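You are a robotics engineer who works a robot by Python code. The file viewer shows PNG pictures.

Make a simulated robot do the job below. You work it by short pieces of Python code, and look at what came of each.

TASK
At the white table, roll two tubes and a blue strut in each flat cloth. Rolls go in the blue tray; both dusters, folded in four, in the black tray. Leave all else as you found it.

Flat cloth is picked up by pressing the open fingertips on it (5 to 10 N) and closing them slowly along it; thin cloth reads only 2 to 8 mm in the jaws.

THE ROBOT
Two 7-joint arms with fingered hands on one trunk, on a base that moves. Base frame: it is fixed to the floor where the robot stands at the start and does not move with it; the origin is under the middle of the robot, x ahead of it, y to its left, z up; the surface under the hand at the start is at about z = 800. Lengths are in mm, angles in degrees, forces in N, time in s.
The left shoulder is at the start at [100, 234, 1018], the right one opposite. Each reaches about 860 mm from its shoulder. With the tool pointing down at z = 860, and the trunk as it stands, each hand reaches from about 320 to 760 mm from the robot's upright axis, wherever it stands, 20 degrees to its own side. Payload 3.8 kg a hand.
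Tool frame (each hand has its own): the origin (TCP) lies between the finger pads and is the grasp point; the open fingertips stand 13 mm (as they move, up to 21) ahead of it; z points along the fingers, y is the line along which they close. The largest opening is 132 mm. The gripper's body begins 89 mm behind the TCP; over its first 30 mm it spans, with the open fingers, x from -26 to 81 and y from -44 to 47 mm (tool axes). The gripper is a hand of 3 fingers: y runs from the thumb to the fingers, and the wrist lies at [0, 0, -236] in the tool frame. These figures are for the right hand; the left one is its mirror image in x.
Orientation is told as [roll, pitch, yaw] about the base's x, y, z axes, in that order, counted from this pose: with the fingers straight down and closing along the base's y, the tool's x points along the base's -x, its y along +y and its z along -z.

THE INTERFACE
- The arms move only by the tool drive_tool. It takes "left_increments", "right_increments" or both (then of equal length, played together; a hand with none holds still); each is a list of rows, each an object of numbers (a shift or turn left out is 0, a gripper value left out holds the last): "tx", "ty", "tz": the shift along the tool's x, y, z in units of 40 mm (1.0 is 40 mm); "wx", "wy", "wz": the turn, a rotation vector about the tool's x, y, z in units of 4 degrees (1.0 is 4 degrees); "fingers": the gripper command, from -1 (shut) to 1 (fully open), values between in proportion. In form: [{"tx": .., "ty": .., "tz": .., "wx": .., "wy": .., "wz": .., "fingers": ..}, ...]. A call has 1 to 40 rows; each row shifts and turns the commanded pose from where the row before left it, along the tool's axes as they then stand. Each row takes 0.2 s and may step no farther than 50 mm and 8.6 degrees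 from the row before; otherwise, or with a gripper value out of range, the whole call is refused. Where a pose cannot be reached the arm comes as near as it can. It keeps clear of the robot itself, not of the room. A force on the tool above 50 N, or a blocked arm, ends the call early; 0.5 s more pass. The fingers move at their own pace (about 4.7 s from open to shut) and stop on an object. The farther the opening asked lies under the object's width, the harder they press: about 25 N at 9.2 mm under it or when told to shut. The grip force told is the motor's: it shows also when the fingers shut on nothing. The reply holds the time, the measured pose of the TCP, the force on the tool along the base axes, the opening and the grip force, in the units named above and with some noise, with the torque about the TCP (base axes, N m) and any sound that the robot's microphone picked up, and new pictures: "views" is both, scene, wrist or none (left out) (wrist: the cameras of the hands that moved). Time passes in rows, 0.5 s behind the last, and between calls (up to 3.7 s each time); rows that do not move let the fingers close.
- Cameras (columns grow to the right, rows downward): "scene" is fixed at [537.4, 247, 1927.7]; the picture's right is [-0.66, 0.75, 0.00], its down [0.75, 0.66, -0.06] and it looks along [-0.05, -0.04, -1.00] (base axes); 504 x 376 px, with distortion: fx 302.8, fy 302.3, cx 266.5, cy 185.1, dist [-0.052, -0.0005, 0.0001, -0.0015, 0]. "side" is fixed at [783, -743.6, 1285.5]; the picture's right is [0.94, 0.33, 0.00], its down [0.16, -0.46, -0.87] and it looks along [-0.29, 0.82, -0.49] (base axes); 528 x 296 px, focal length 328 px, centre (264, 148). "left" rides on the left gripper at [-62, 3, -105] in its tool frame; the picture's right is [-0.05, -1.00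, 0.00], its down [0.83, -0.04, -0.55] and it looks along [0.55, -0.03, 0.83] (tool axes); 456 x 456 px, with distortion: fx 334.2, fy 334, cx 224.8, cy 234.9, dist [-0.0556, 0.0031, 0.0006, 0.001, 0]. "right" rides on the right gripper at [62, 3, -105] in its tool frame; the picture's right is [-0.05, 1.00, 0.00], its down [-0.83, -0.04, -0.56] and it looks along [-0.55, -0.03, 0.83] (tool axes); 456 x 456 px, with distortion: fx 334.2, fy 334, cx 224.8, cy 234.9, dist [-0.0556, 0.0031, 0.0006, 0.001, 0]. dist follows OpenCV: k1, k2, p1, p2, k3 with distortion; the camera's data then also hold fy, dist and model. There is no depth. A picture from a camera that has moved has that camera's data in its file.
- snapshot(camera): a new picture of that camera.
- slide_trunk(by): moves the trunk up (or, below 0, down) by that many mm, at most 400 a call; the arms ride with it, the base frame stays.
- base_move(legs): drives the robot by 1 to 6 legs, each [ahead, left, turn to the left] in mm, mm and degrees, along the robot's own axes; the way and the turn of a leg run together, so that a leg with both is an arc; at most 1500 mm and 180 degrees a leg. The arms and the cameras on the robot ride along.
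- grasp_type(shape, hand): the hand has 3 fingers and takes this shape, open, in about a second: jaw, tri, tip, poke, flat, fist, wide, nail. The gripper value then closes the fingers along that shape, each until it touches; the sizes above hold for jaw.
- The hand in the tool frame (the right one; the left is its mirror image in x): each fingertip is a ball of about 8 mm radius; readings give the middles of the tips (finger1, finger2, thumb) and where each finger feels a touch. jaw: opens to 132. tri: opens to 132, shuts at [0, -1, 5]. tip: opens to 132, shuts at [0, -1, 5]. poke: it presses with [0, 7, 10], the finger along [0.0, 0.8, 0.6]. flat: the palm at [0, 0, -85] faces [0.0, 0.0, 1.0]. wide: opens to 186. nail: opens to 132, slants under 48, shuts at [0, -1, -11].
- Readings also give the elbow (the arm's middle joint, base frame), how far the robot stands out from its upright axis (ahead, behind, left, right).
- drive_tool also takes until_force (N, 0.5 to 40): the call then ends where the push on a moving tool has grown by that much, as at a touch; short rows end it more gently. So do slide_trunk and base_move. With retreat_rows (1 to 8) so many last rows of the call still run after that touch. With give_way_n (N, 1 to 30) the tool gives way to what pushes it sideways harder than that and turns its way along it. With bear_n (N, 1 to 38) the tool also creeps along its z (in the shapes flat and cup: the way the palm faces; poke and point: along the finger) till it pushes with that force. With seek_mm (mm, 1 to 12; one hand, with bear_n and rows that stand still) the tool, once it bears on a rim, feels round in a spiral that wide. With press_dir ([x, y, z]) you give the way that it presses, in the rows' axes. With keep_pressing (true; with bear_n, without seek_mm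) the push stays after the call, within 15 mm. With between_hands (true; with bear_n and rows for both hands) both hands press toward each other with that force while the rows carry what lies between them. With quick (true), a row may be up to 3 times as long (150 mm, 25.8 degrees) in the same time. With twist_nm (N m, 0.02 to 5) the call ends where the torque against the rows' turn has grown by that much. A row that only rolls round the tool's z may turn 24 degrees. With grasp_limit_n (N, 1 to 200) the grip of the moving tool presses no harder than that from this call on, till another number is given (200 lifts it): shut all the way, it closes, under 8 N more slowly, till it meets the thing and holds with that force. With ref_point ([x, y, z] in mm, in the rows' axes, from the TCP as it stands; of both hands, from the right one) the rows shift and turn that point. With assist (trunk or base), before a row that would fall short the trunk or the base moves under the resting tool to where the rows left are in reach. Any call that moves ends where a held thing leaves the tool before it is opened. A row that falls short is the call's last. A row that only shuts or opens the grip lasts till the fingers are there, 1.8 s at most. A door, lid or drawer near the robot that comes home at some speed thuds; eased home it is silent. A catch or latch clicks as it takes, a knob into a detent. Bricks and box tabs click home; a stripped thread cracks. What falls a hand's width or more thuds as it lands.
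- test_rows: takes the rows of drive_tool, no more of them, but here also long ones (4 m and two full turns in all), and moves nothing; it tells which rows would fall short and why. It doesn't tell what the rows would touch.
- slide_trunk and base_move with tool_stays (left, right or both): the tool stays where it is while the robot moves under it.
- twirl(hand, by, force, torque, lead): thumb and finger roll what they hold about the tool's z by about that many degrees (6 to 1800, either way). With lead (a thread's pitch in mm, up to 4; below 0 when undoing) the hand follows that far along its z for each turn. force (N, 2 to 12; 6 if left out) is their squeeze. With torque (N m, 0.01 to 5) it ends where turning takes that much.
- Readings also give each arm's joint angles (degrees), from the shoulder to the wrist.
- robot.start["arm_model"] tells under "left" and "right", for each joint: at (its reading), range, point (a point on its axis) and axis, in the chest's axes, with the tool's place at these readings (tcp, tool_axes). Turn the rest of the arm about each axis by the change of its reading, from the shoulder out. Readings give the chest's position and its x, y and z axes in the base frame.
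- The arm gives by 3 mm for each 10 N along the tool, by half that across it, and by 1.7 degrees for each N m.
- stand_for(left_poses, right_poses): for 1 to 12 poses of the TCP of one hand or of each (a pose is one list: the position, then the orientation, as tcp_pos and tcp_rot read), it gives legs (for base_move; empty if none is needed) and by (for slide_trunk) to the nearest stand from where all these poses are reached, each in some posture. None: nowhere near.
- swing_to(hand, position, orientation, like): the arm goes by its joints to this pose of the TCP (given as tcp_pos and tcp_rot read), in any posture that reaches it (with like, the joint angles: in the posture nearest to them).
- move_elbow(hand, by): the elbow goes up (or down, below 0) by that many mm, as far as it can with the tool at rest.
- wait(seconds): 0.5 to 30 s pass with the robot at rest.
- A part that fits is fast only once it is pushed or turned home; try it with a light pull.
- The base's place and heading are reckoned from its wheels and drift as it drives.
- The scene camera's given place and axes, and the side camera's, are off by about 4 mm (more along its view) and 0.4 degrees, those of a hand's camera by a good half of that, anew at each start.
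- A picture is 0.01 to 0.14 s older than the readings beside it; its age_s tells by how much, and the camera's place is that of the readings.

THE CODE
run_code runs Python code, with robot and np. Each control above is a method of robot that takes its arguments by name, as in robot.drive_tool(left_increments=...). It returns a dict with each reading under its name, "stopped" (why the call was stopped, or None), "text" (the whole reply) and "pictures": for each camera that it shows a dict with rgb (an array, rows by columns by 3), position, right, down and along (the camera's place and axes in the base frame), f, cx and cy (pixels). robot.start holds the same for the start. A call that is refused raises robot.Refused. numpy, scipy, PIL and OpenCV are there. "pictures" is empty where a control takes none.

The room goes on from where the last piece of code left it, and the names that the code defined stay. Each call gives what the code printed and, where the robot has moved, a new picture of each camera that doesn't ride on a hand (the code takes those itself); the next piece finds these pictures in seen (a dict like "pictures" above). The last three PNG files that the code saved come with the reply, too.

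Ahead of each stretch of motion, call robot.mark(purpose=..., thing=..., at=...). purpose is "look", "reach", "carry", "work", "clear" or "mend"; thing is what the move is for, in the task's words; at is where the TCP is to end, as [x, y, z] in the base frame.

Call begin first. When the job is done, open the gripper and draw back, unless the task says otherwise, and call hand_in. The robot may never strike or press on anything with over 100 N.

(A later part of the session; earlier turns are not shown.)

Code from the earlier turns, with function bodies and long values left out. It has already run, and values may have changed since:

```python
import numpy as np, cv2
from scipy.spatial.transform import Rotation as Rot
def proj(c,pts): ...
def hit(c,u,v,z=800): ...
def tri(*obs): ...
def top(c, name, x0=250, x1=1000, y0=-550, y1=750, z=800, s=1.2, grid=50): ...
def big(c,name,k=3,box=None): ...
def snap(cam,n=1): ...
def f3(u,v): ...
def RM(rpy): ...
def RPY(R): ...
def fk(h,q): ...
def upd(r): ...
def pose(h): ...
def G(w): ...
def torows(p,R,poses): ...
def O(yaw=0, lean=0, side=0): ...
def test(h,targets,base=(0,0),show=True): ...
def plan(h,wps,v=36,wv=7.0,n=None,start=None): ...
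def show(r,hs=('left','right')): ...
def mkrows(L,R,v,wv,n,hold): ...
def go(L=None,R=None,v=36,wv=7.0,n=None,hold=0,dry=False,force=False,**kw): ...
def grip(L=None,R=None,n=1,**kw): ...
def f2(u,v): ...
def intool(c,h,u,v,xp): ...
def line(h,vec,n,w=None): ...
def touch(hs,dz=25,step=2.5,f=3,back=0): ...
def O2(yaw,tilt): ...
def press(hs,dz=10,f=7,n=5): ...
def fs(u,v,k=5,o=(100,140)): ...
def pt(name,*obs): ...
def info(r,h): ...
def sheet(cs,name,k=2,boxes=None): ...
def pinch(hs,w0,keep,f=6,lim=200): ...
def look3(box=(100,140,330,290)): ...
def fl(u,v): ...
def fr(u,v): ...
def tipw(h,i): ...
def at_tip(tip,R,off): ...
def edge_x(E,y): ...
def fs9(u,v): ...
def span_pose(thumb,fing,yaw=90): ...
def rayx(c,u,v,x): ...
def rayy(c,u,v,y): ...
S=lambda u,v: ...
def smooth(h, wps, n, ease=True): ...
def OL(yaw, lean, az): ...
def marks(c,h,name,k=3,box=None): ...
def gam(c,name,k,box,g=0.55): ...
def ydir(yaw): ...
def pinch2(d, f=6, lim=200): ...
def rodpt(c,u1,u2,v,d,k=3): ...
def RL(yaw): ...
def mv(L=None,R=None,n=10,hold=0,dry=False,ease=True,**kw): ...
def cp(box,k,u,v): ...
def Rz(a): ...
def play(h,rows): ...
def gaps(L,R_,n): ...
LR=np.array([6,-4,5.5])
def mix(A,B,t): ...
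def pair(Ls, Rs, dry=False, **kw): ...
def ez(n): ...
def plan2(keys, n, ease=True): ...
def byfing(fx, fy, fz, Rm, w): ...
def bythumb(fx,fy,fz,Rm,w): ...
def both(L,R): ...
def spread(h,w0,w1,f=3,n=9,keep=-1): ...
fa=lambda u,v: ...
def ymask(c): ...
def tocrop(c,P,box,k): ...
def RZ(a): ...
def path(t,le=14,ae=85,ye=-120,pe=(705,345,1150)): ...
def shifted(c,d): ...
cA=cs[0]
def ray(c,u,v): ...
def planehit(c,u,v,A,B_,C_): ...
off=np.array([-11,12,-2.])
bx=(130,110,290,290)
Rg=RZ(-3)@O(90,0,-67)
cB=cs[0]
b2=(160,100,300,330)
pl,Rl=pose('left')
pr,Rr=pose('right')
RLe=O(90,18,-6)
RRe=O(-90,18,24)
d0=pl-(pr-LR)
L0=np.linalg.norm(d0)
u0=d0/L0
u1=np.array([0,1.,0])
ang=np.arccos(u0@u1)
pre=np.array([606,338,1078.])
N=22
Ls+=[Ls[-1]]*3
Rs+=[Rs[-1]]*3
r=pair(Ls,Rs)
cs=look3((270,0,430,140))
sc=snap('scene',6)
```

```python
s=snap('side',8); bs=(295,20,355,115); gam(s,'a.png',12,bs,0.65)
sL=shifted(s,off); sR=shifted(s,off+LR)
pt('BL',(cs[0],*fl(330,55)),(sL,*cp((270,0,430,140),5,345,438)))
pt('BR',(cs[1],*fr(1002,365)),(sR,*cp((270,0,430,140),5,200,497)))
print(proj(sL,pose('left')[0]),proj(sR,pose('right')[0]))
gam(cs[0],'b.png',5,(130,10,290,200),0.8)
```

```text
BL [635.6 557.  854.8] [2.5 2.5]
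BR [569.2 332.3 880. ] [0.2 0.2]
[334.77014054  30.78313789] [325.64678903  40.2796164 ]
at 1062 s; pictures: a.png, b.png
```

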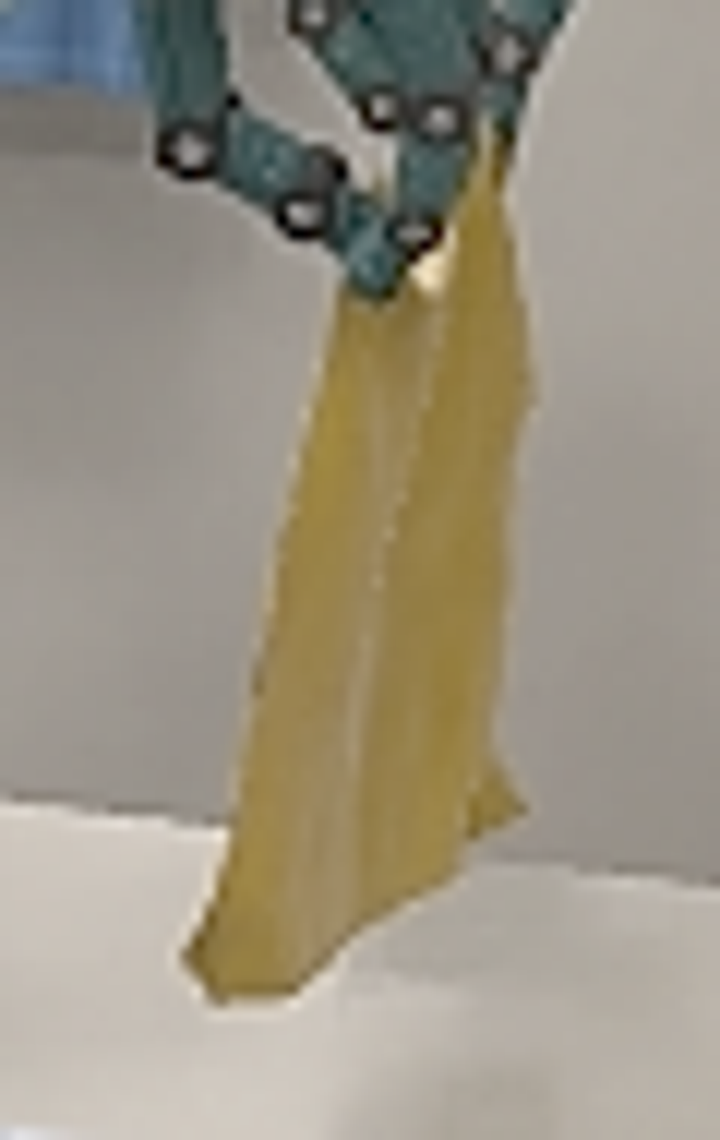

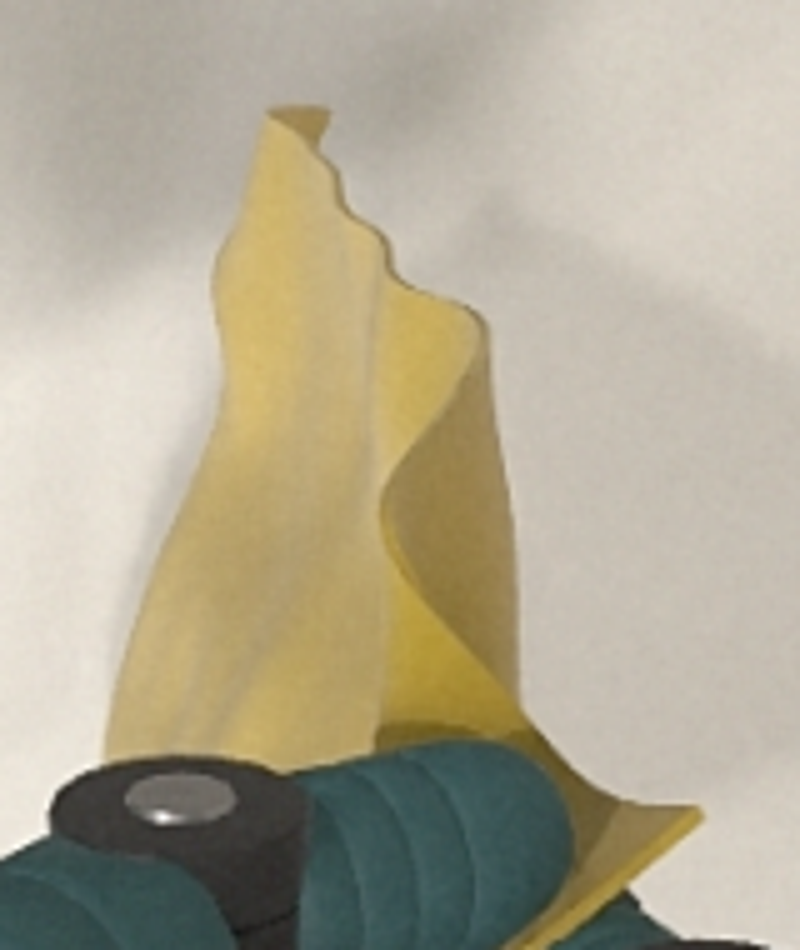

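```python
def duo(pts,yl=533,yr=341):
    L=[((x,yl,z),O(90,le,-6)) for x,z,le in pts]
    R=[(np.array([x,yr,z])+LR,O(-90,le,26)) for x,z,le in pts]
    return L,R
L_,R_=duo([(606,1040,18),(632,1012,18),(682,972,18),(742,918,18),(757,902,18)])
mv(L=L_,R=R_,n=22,dry=True)
robot.mark(purpose='work',thing='yellow duster',at=[757,533,902])
r=mv(L=L_,R=R_,n=22,hold=2)
cs=look3((290,30,450,160)); 
sc=snap('scene',6); top(shifted(sc,off),'b.png',560,860,270,610,800,3.2,50)
```

```text
22 [(13.5, 0.1), (13.6, 0.5)] every row is in reach
left p [757.1, 532.8, 902.6] rot [-17.9, 6.0, 90.0] F [-0.3, -0.3, 1.1] w 0.0 gf 25.1 q [112, 73, -60, 97, -92, 86, 51]
right p [763.6, 338.0, 907.5] rot [18.2, 26.2, -89.5] F [0.6, 0.5, 0.0] w 0.0 gf 25.1 q [127, 53, -78, 90, 95, -62, 72]
  > left joints allow a turn about the tool's z of: [220.0, -120.0]
  > right joints allow a turn about the tool's z of: [100.0, -240.0]
at 1067 s; pictures: scene, side, a.png, c.png, b.png
```

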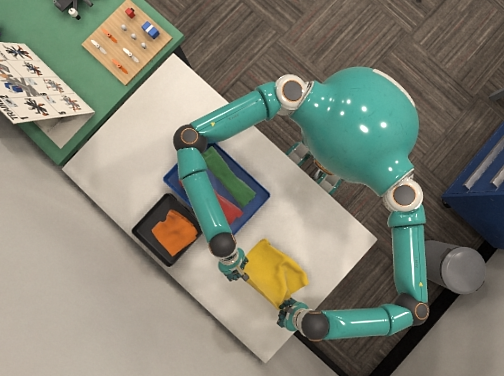

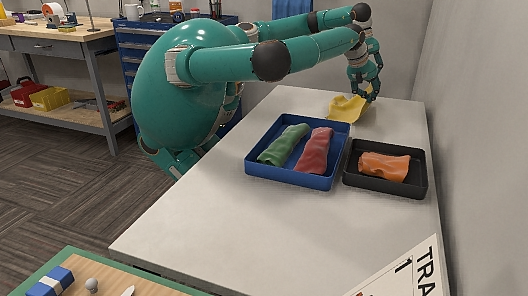

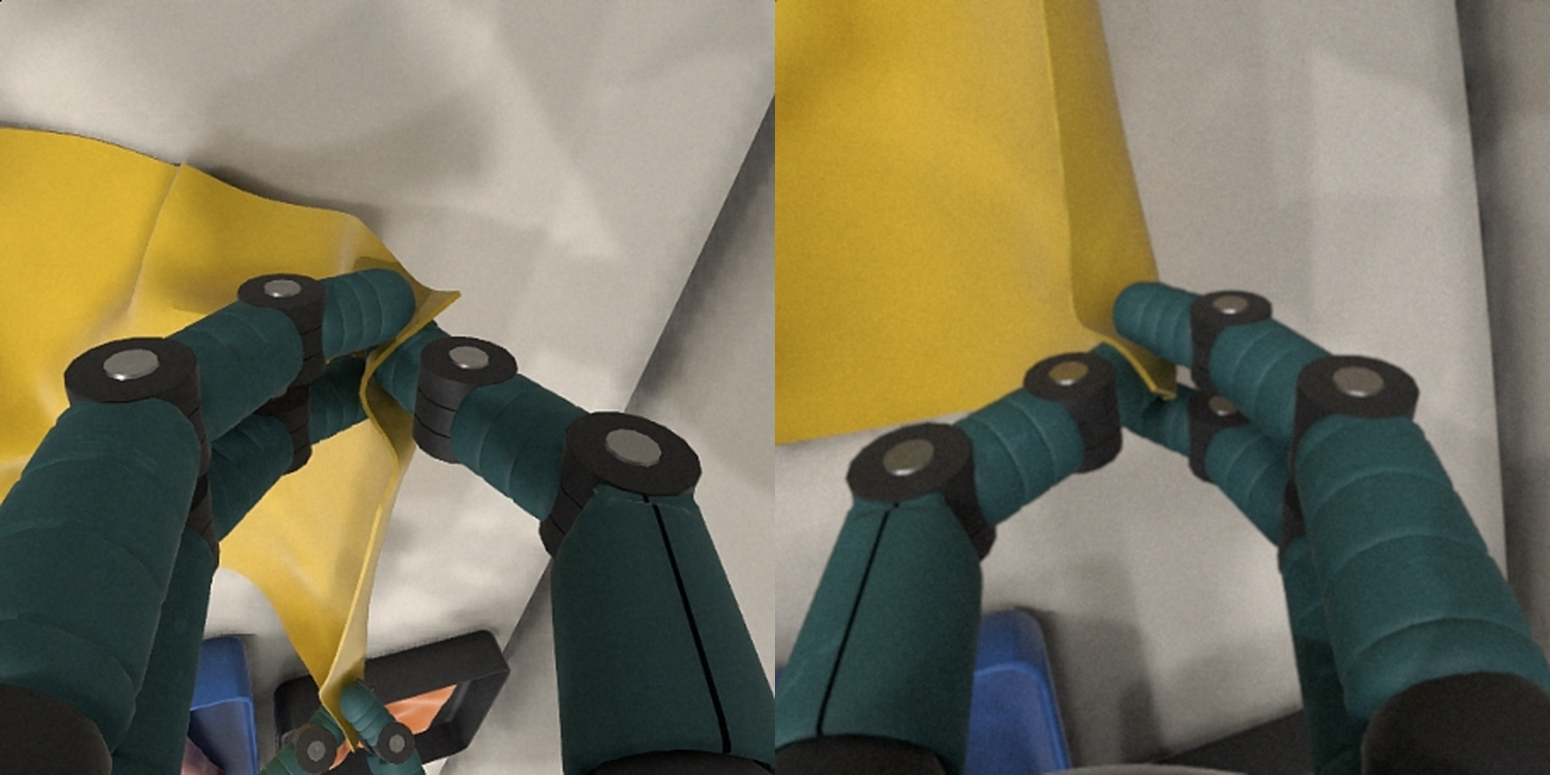

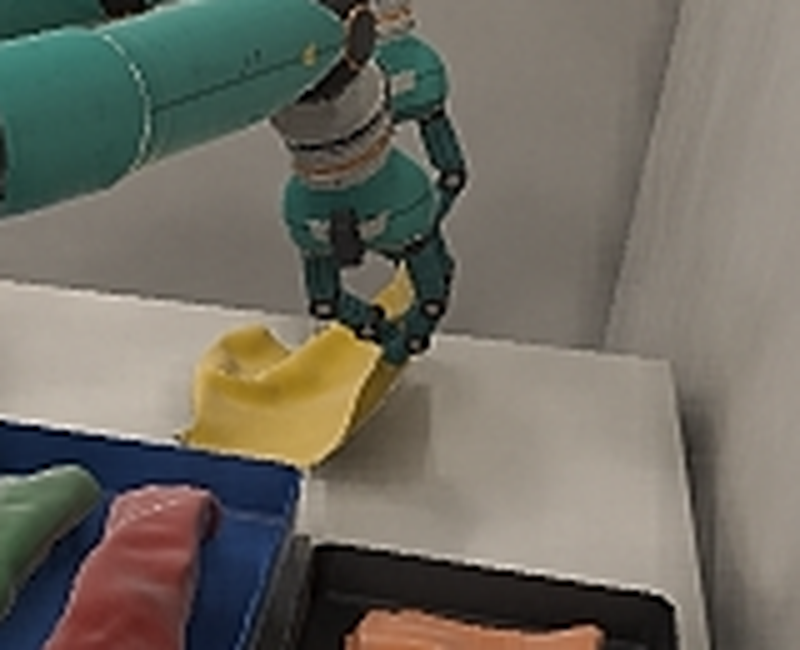

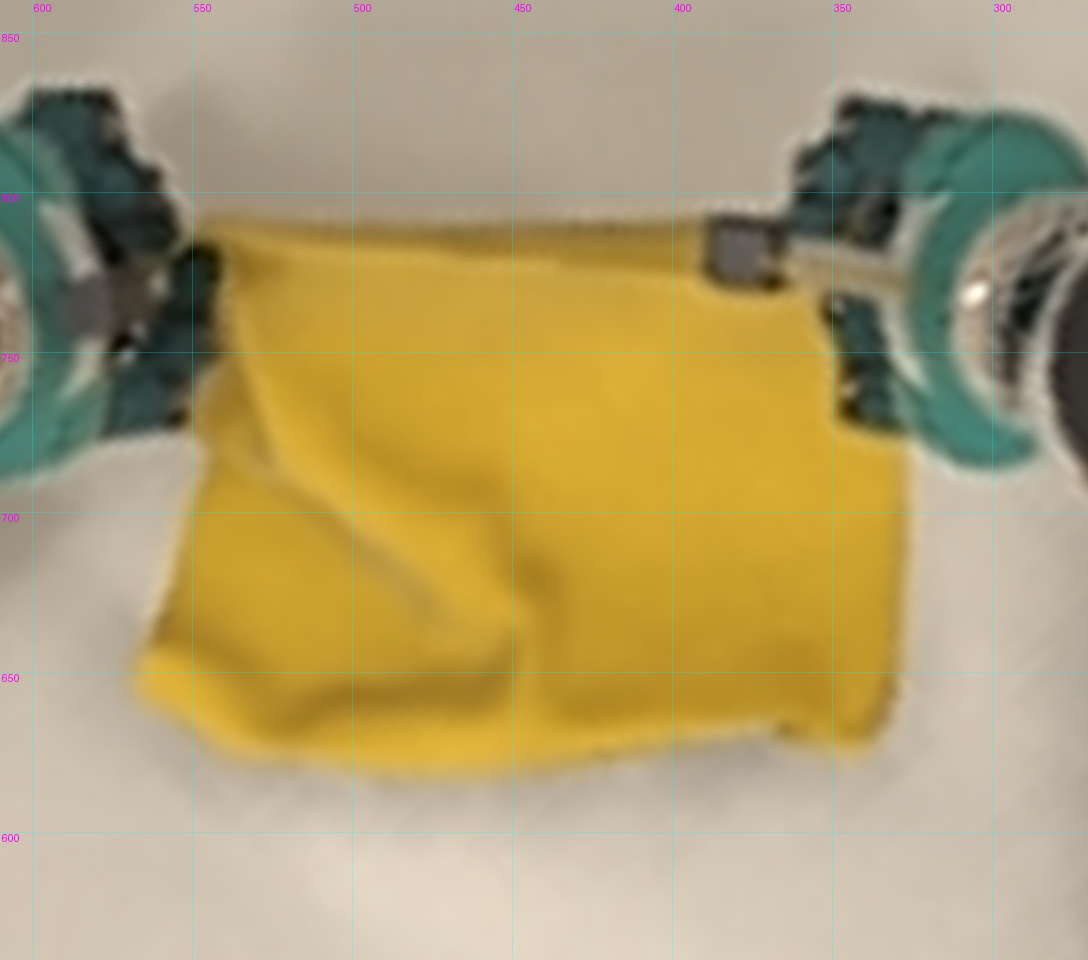

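```python
robot.mark(purpose='mend',thing='yellow duster',at=[730,521,1002])
L_,R_=duo([(752,945,18),(738,985,18),(732,1003,18)],yl=521,yr=326)
r=mv(L=L_,R=R_,n=10,hold=2)
cs=look3((290,30,450,160)); 
sc=snap('scene',6); top(shifted(sc,off),'b.png',560,860,270,610,800,3.2,50)
```

```text
left p [731.6, 521.1, 1002.7] rot [-17.9, 5.9, 90.0] F [-0.1, -0.2, 0.9] w 0.0 gf 24.6 q [124, 72, -58, 94, -86, 98, 53]
right p [737.4, 322.5, 1008.7] rot [18.0, 25.8, -90.2] F [0.6, 1.1, 0.1] w 0.0 gf 24.6 q [136, 56, -74, 90, 102, -72, 72]
  > left joints allow a turn about the tool's z of: [220.0, -120.0]
  > right joints allow a turn about the tool's z of: [100.0, -240.0]
at 1073 s; pictures: scene, side, a.png, c.png, b.png
```

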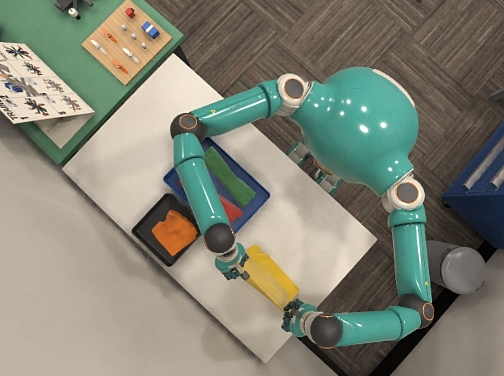

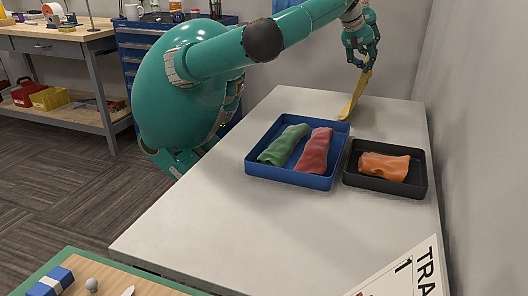

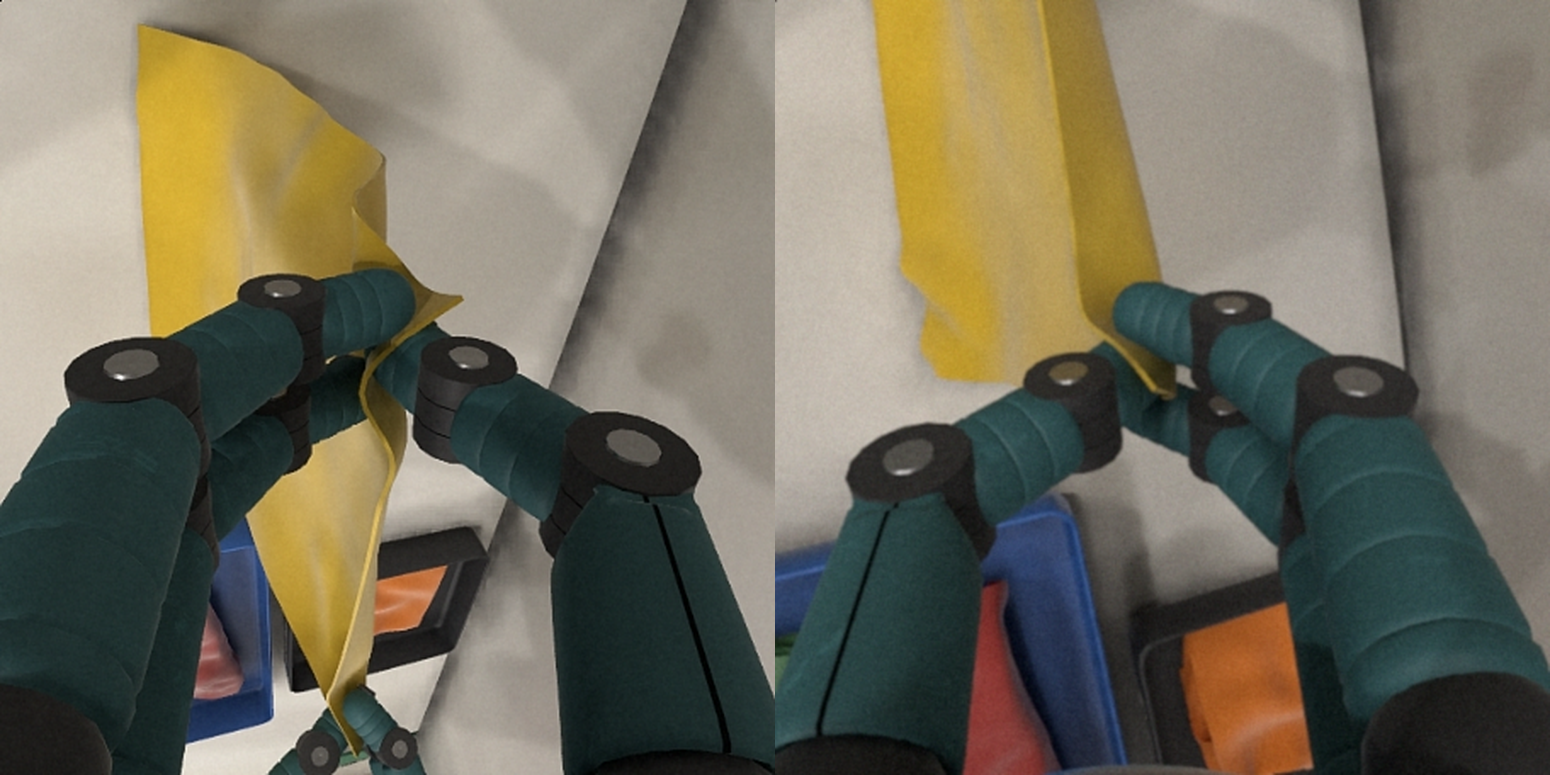

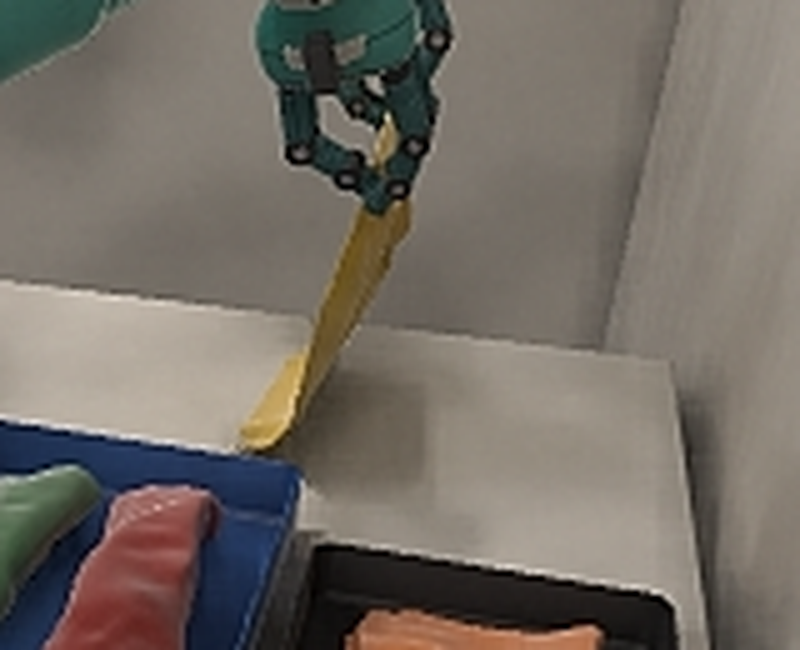

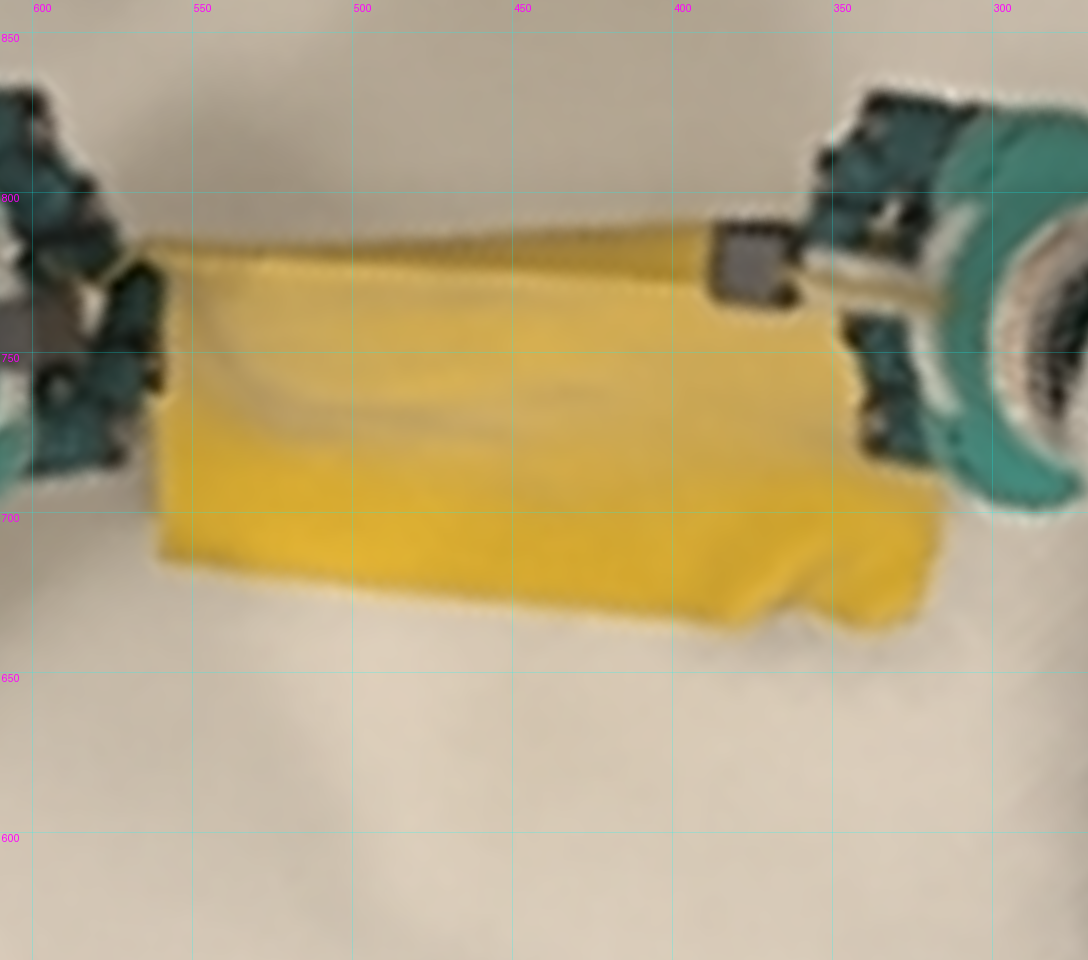

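```python
robot.mark(purpose='work',thing='yellow duster',at=[803,521,903])
L_,R_=duo([(764,975,18),(792,936,18),(802,903,18)],yl=521,yr=326)
R_=[(q+np.array([k,0,0]),Q_) for (q,Q_),k in zip(R_,(0,-3,-6))]
r=mv(L=L_,R=R_,n=12,hold=2)
cs=look3((290,30,450,160)); 
sc=snap('scene',6); top(shifted(sc,off),'b.png',600,900,270,610,800,3.2,50)
```

```text
left p [802.4, 520.5, 903.1] rot [-18.1, 6.4, 89.9] F [0.1, -0.6, 0.8] w 0.0 gf 25.0 q [115, 66, -62, 84, -94, 86, 46]
right p [802.5, 321.7, 909.2] rot [18.0, 25.9, -90.2] F [0.7, 1.2, 0.2] w 0.0 gf 25.2 q [127, 51, -78, 80, 98, -63, 63]
  > left joints allow a turn about the tool's z of: [210.0, -120.0]
  > right joints allow a turn about the tool's z of: [110.0, -230.0]
at 1077 s; pictures: scene, side, a.png, c.png, b.png
```

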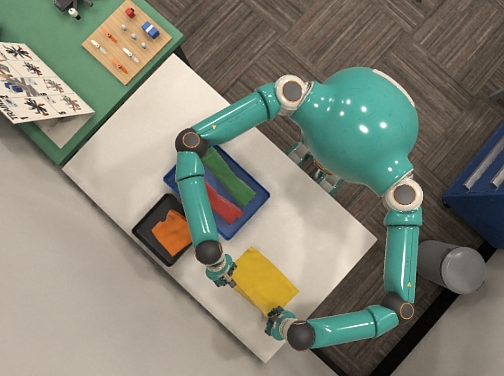

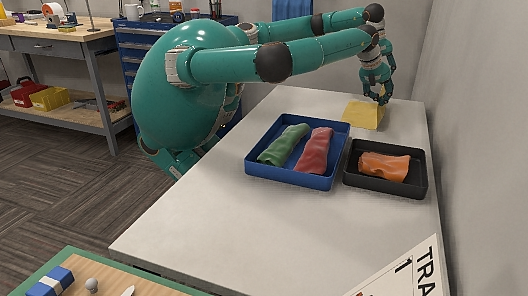

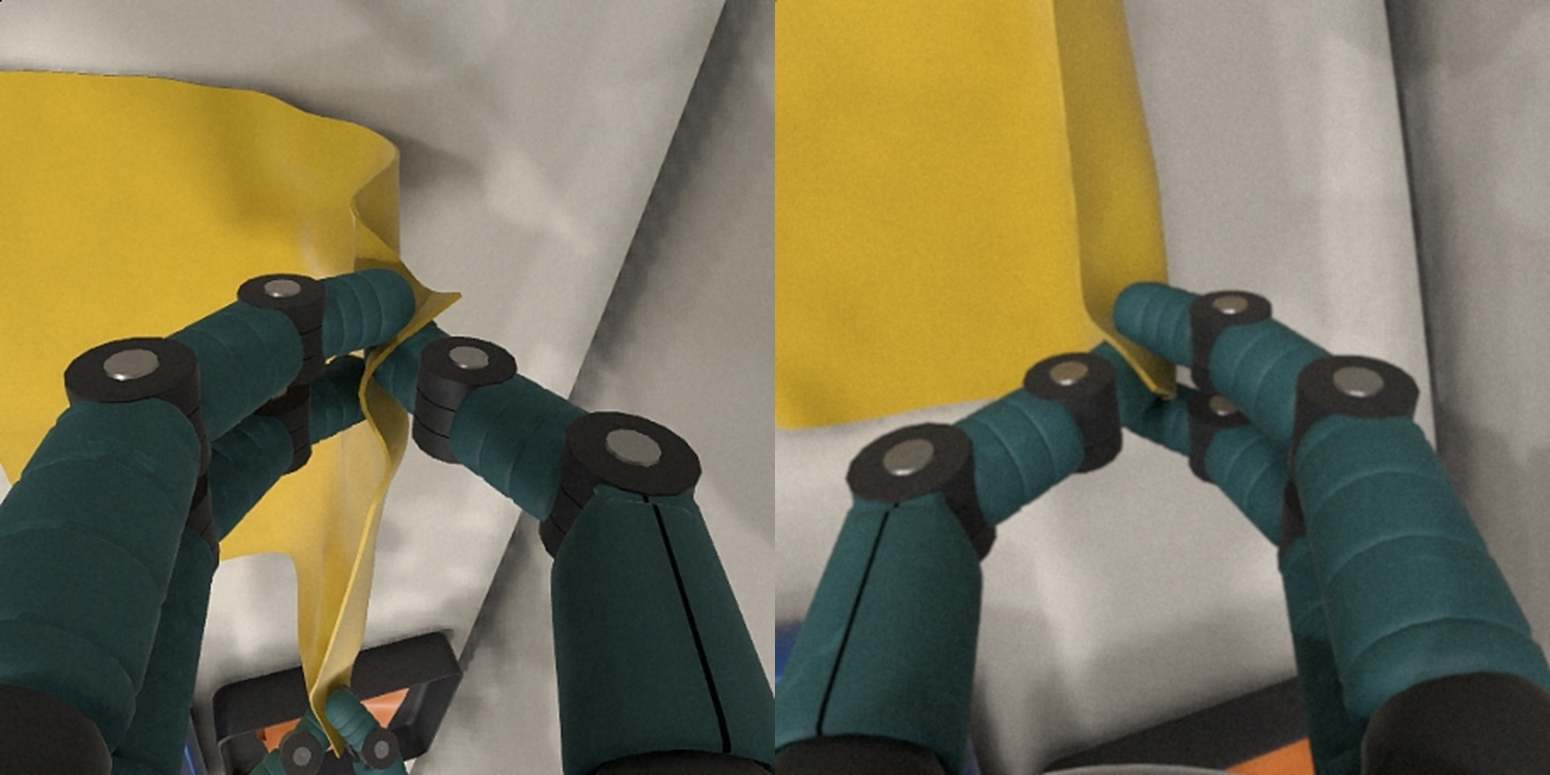

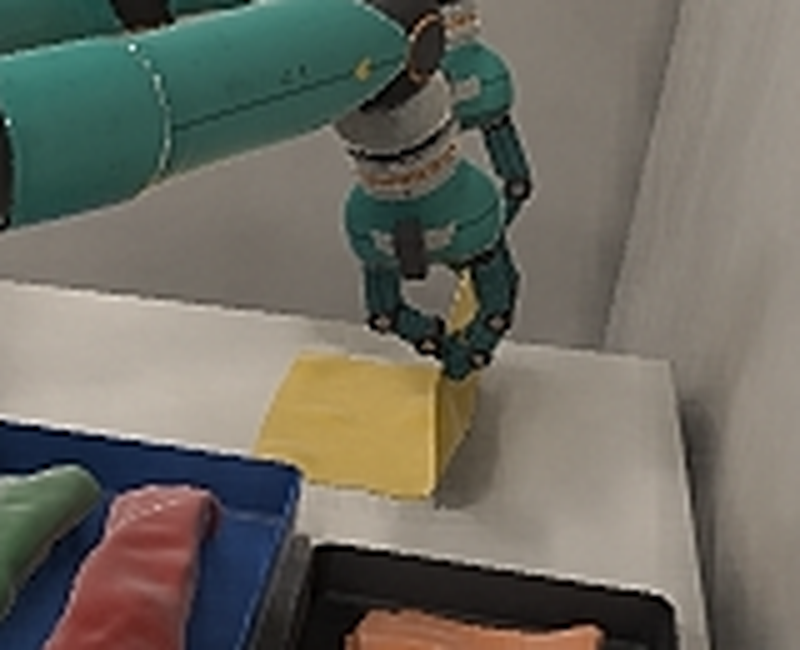

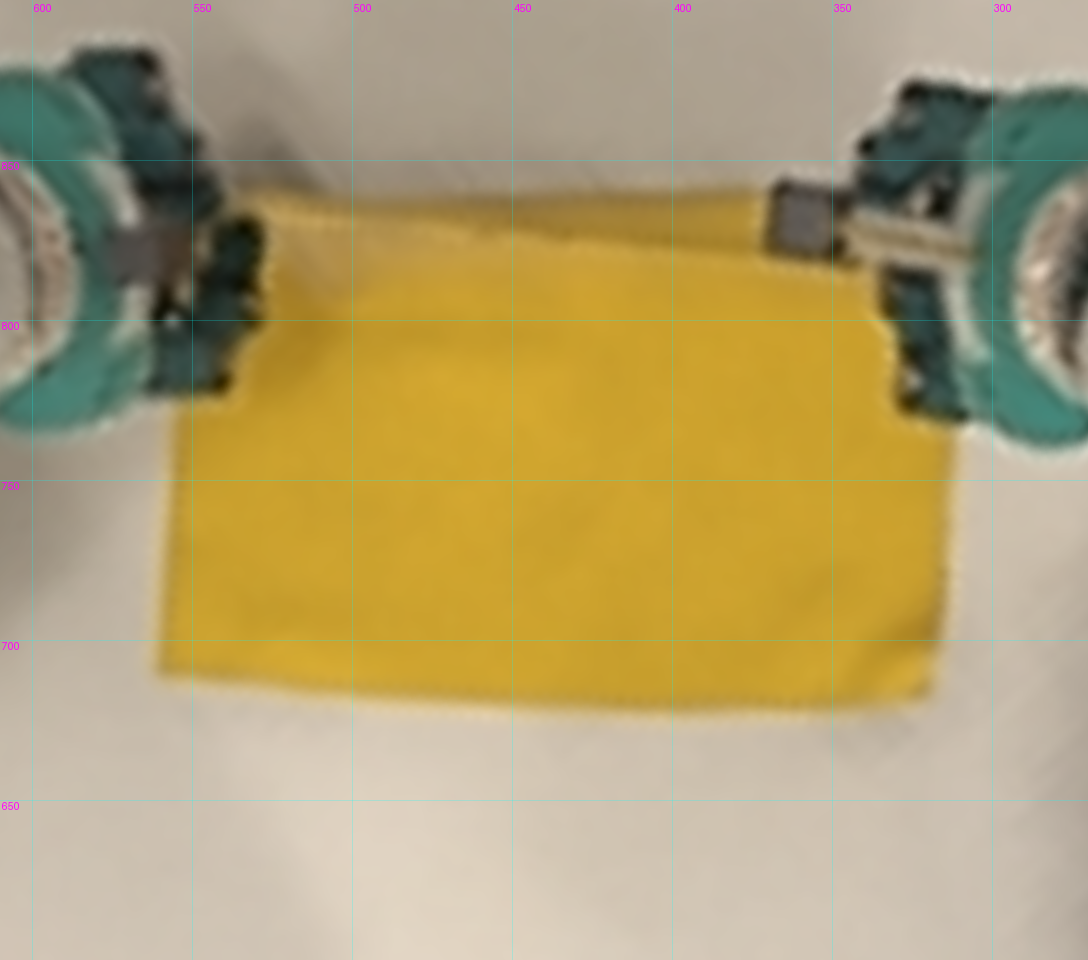

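```python
def O2(yaw,lean,side): return Rot.from_euler('y',-lean,degrees=True).as_matrix()@Rot.from_euler('x',side,degrees=True).as_matrix()@RM([0,0,yaw])
L_=[((778,524,898),O2(90,24,-6)),((746,528,880),O2(90,31,-5)),((721,531,853),O2(90,37,-4)),((709,532,827),O2(90,40,-4))]
R_=[(np.array(q)+LR,Q_) for q,Q_ in [((770,329,898),O2(-90,25,26)),((738,333,880),O2(-90,32,27)),((713,336,853),O2(-90,38,28)),((701,337,827),O2(-90,41,28))]]
mv(L=L_,R=R_,n=16,dry=True)
robot.mark(purpose='work',thing='yellow duster',at=[709,532,827])
r=mv(L=L_,R=R_,n=16,hold=2)
cs=look3((290,50,450,160)); 
sc=snap('scene',6); top(shifted(sc,off),'b.png',600,900,270,610,805,3.2,50)
```

```text
16 [(10.0, 2.0), (11.2, 2.9)] every row is in reach
left p [709.6, 532.1, 827.6] rot [-40.2, 3.0, 87.5] F [0.4, -0.2, 1.0] w 0.0 gf 24.9 q [98, 84, -64, 130, -127, 69, 76]
right p [707.1, 332.8, 832.6] rot [44.5, 20.9, -70.7] F [1.0, 1.1, 1.0] w 0.0 gf 24.7 q [117, 60, -84, 121, 46, -53, 97]
  > left joints allow a turn about the tool's z of: [260.0, -100.0]
  > right joints allow a turn about the tool's z of: [170.0, -350.0]
at 1081 s; pictures: scene, side, a.png, c.png, b.png
```

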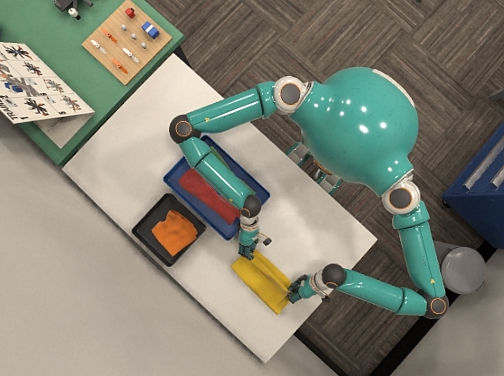

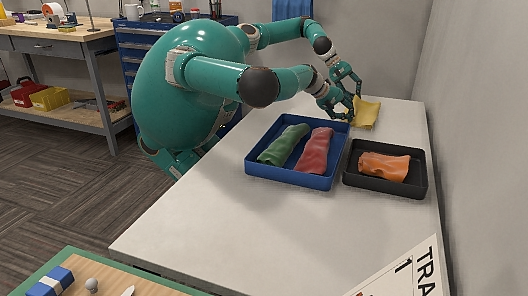

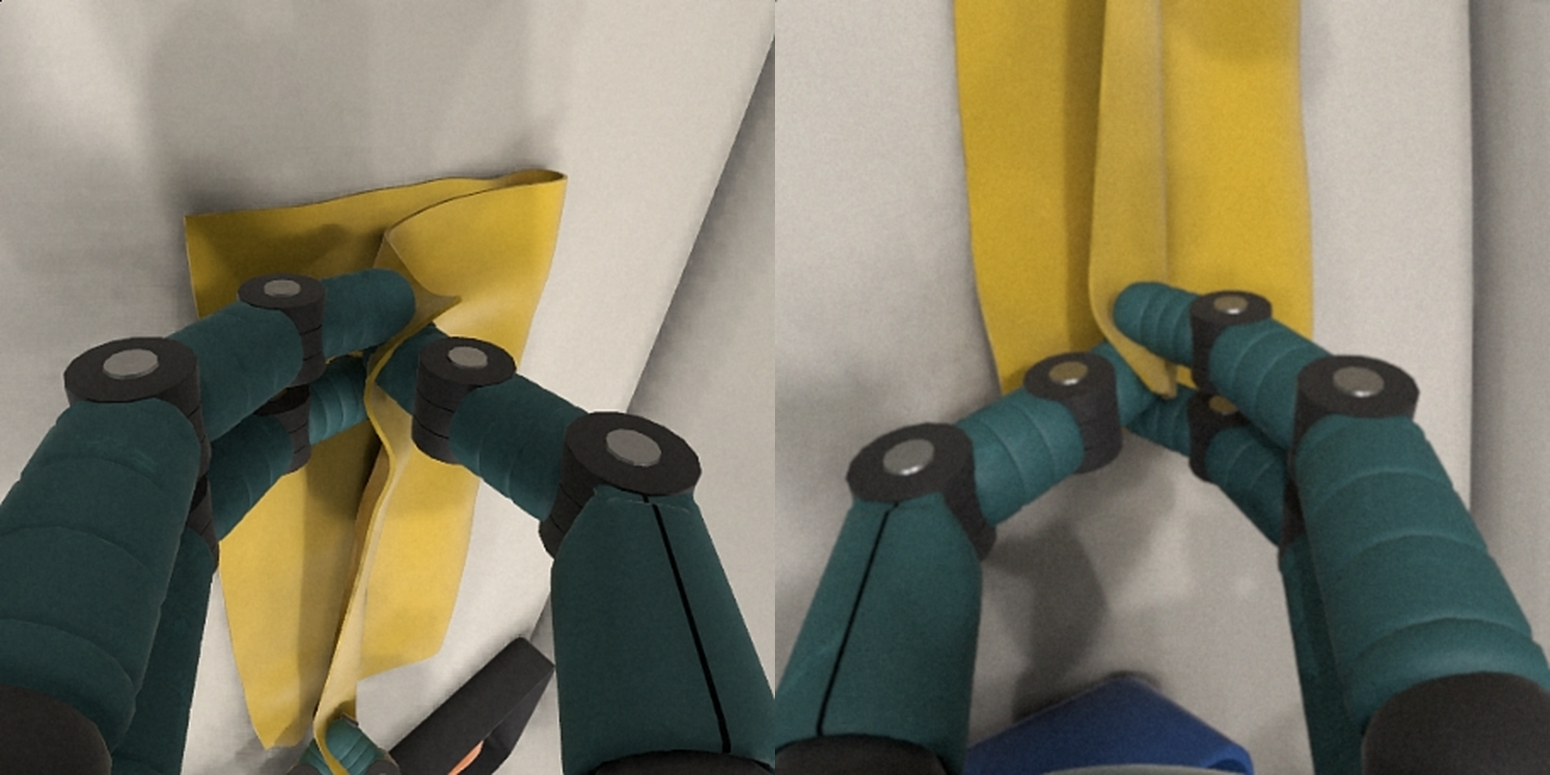

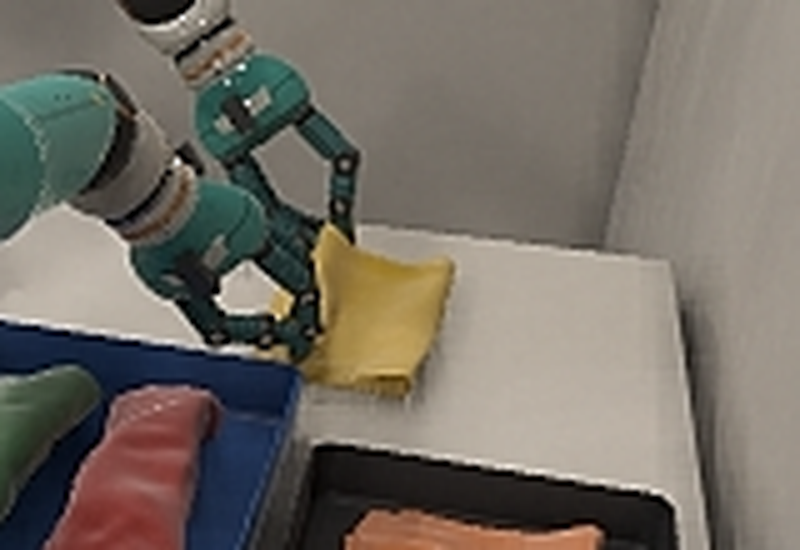

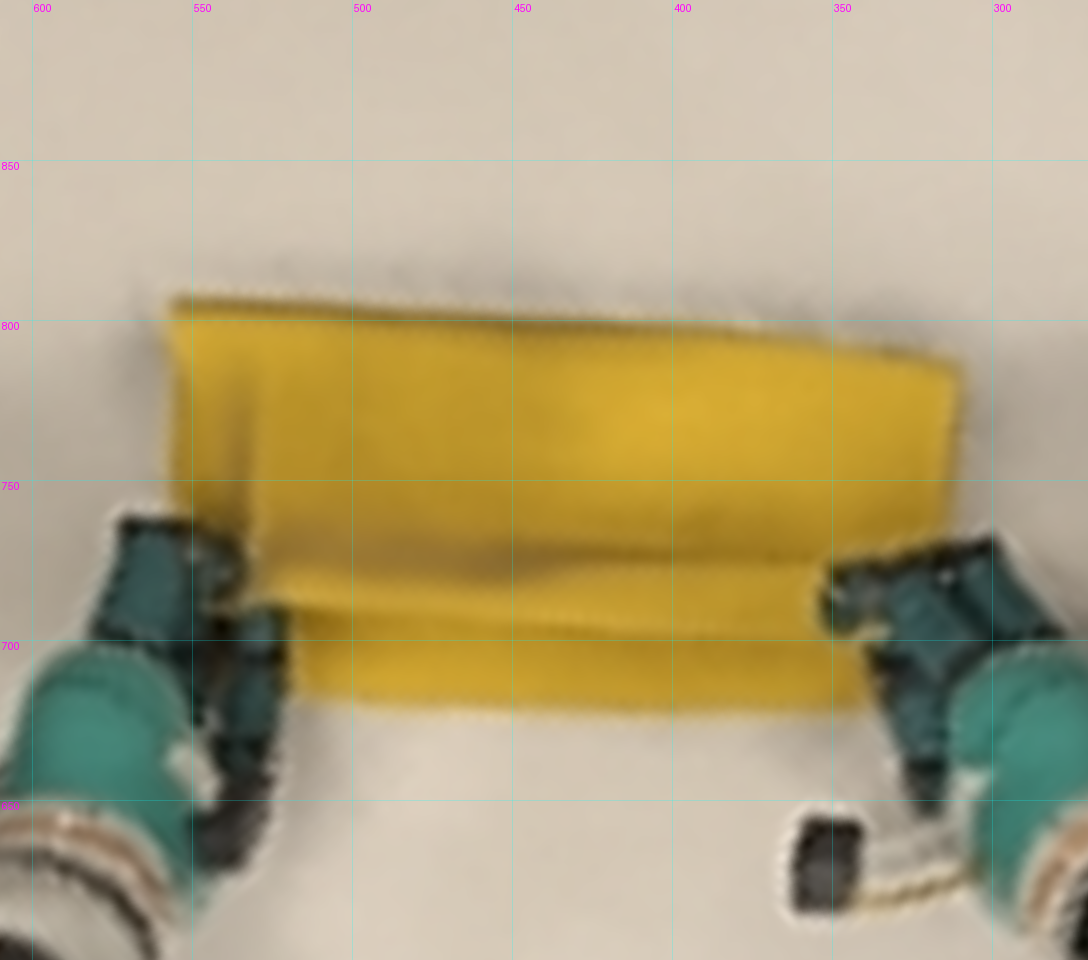

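```python
c=cs[0]
for nm,(u,v),z in [('BL',(186,216),801),('foldL',(566,178),806),('BR',(265,747),803),('foldR',(440,655),808)]:
    print(nm,[hit(c,*fl(u,v),zz).round(0) for zz in (z-3,z,z+5)])
top(cs[0],'b.png',640,840,290,590,804,4,20); top(shifted(cs[1],-LR),'a.png',640,840,290,590,804,4,20)
gam(snap('side',8),'c.png',14,(335,90,390,135),0.7)
```

```text
BL [array([684., 562., 798.]), array([682., 563., 801.]), array([680., 565., 806.])]
foldL [array([802., 553., 803.]), array([797., 555., 806.]), array([789., 557., 811.])]
BR [array([678., 327., 800.]), array([677., 335., 803.]), array([675., 348., 808.])]
foldR [array([788., 287., 805.]), array([784., 297., 808.]), array([776., 313., 813.])]
at 1081 s; pictures: b.png, a.png, c.png
```

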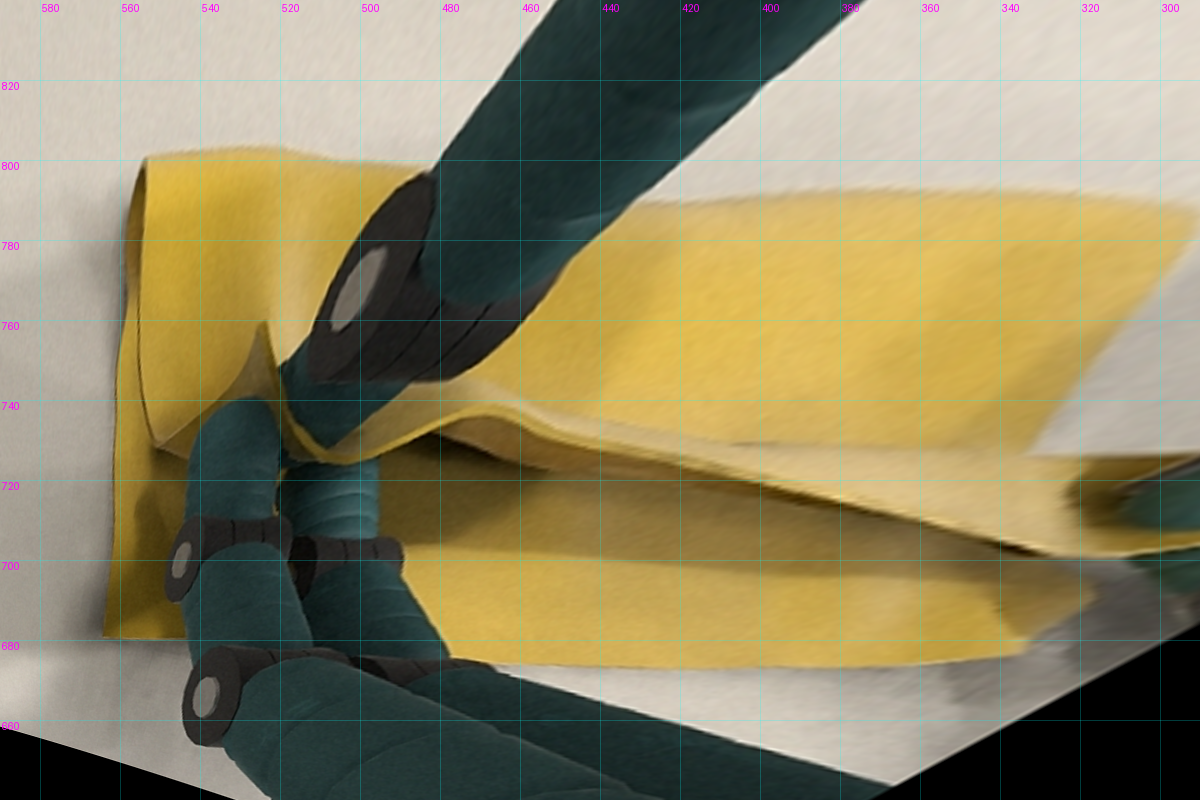

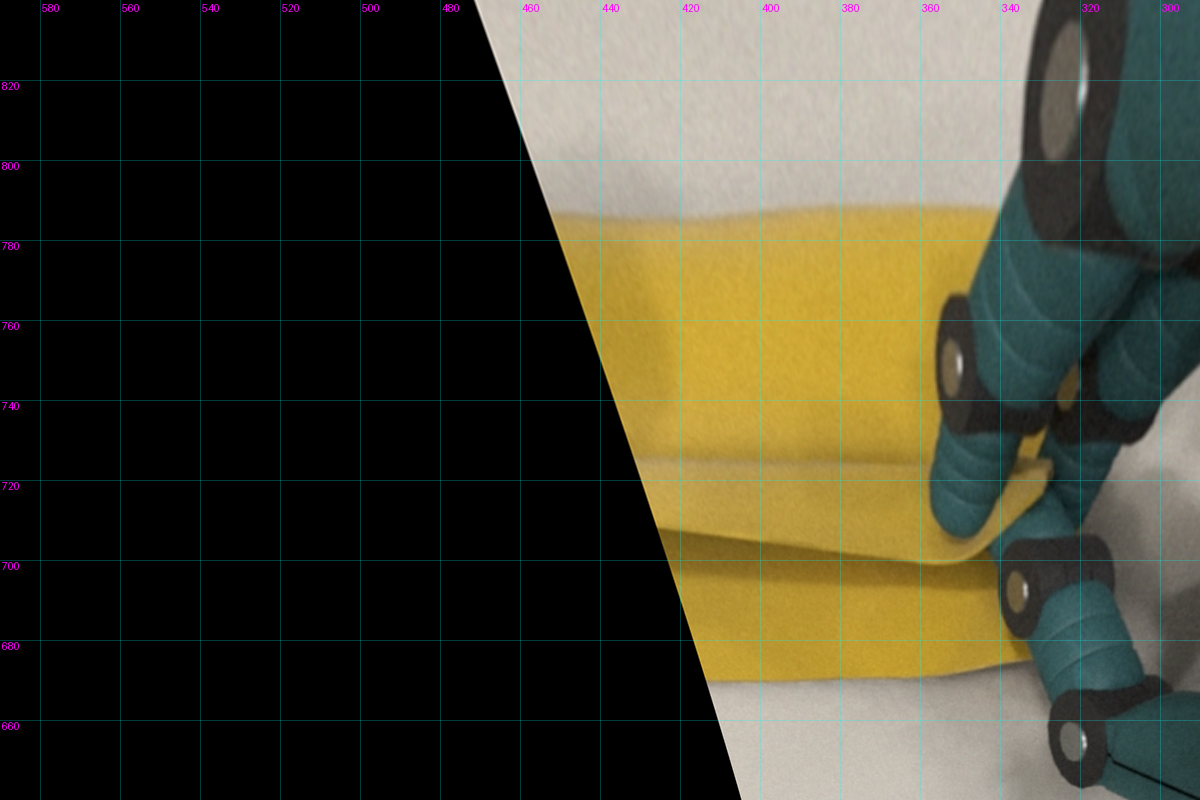

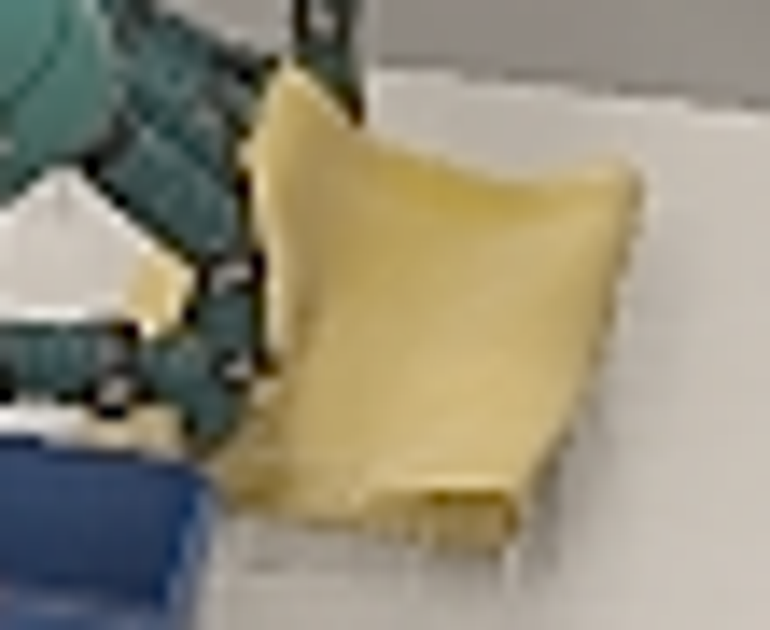

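```python
pl,Rl=pose('left'); pr,Rr=pose('right')
fL=(tipw('left',0)+tipw('left',1))/2; tR=tipw('right',2); print(fL,tR)
Rl2=O2(90,44,-4); Rr2=O2(-90,44,26)
Ls=[];Rs=[]
for dx,dz,w,k in [(-2,-1,None,.3),(-5,-2,None,.7),(-7,-3,4,1),(-7,-3,10,1),(-7,-3,16,1),(-8,-3,18,1),(-12,-3,18,1),(-19,-2,18,1),(-28,-1,18,1),(-38,2,18,1),(-47,8,18,1),(-53,16,18,1),(-56,22,18,1)]:
    A=mix(Rl,Rl2,k); B_=mix(Rr,Rr2,k)
    yl=4 if w is None else w/2+8; yt=-8.5 if w is None else -w/2-9
    Ls.append((fL+np.array([dx,0,dz])-A@np.array([0,yl,5.]),A,w))
    Rs.append((tR+np.array([dx,0,dz])-B_@np.array([0,yt,4.5]),B_,w))
pair(Ls,Rs,dry=True)
robot.mark(purpose='clear',thing='yellow duster',at=list(Ls[-1][0].round(0)))
r=pair(Ls,Rs)
cs=look3((290,50,450,160)); 
sc=snap('scene',6); top(shifted(sc,off),'b.png',600,900,270,610,805,3.2,50)
```

```text
[710.92315119 531.37995262 822.61795196] [706.23084957 334.08715153 828.10580169]
[(np.float64(10.8), np.float64(1.5)), (np.float64(10.8), np.float64(1.5))] every row is in reach
left p [663.0, 531.8, 859.8] rot [-44.1, 2.6, 87.2] F [-0.4, 0.4, 0.6] w 18.1 gf 0.1 q [97, 90, -61, 142, -129, 73, 83]
right p [660.7, 331.9, 864.6] rot [47.2, 18.2, -71.1] F [0.9, 0.5, 0.3] w 18.1 gf 0.1 q [118, 60, -81, 132, 43, -65, 103]
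  > left joints allow a turn about the tool's z of: [260.0, -90.0]
  > right joints allow a turn about the tool's z of: [160.0, -330.0]
at 1084 s; pictures: scene, side, a.png, c.png, b.png
```

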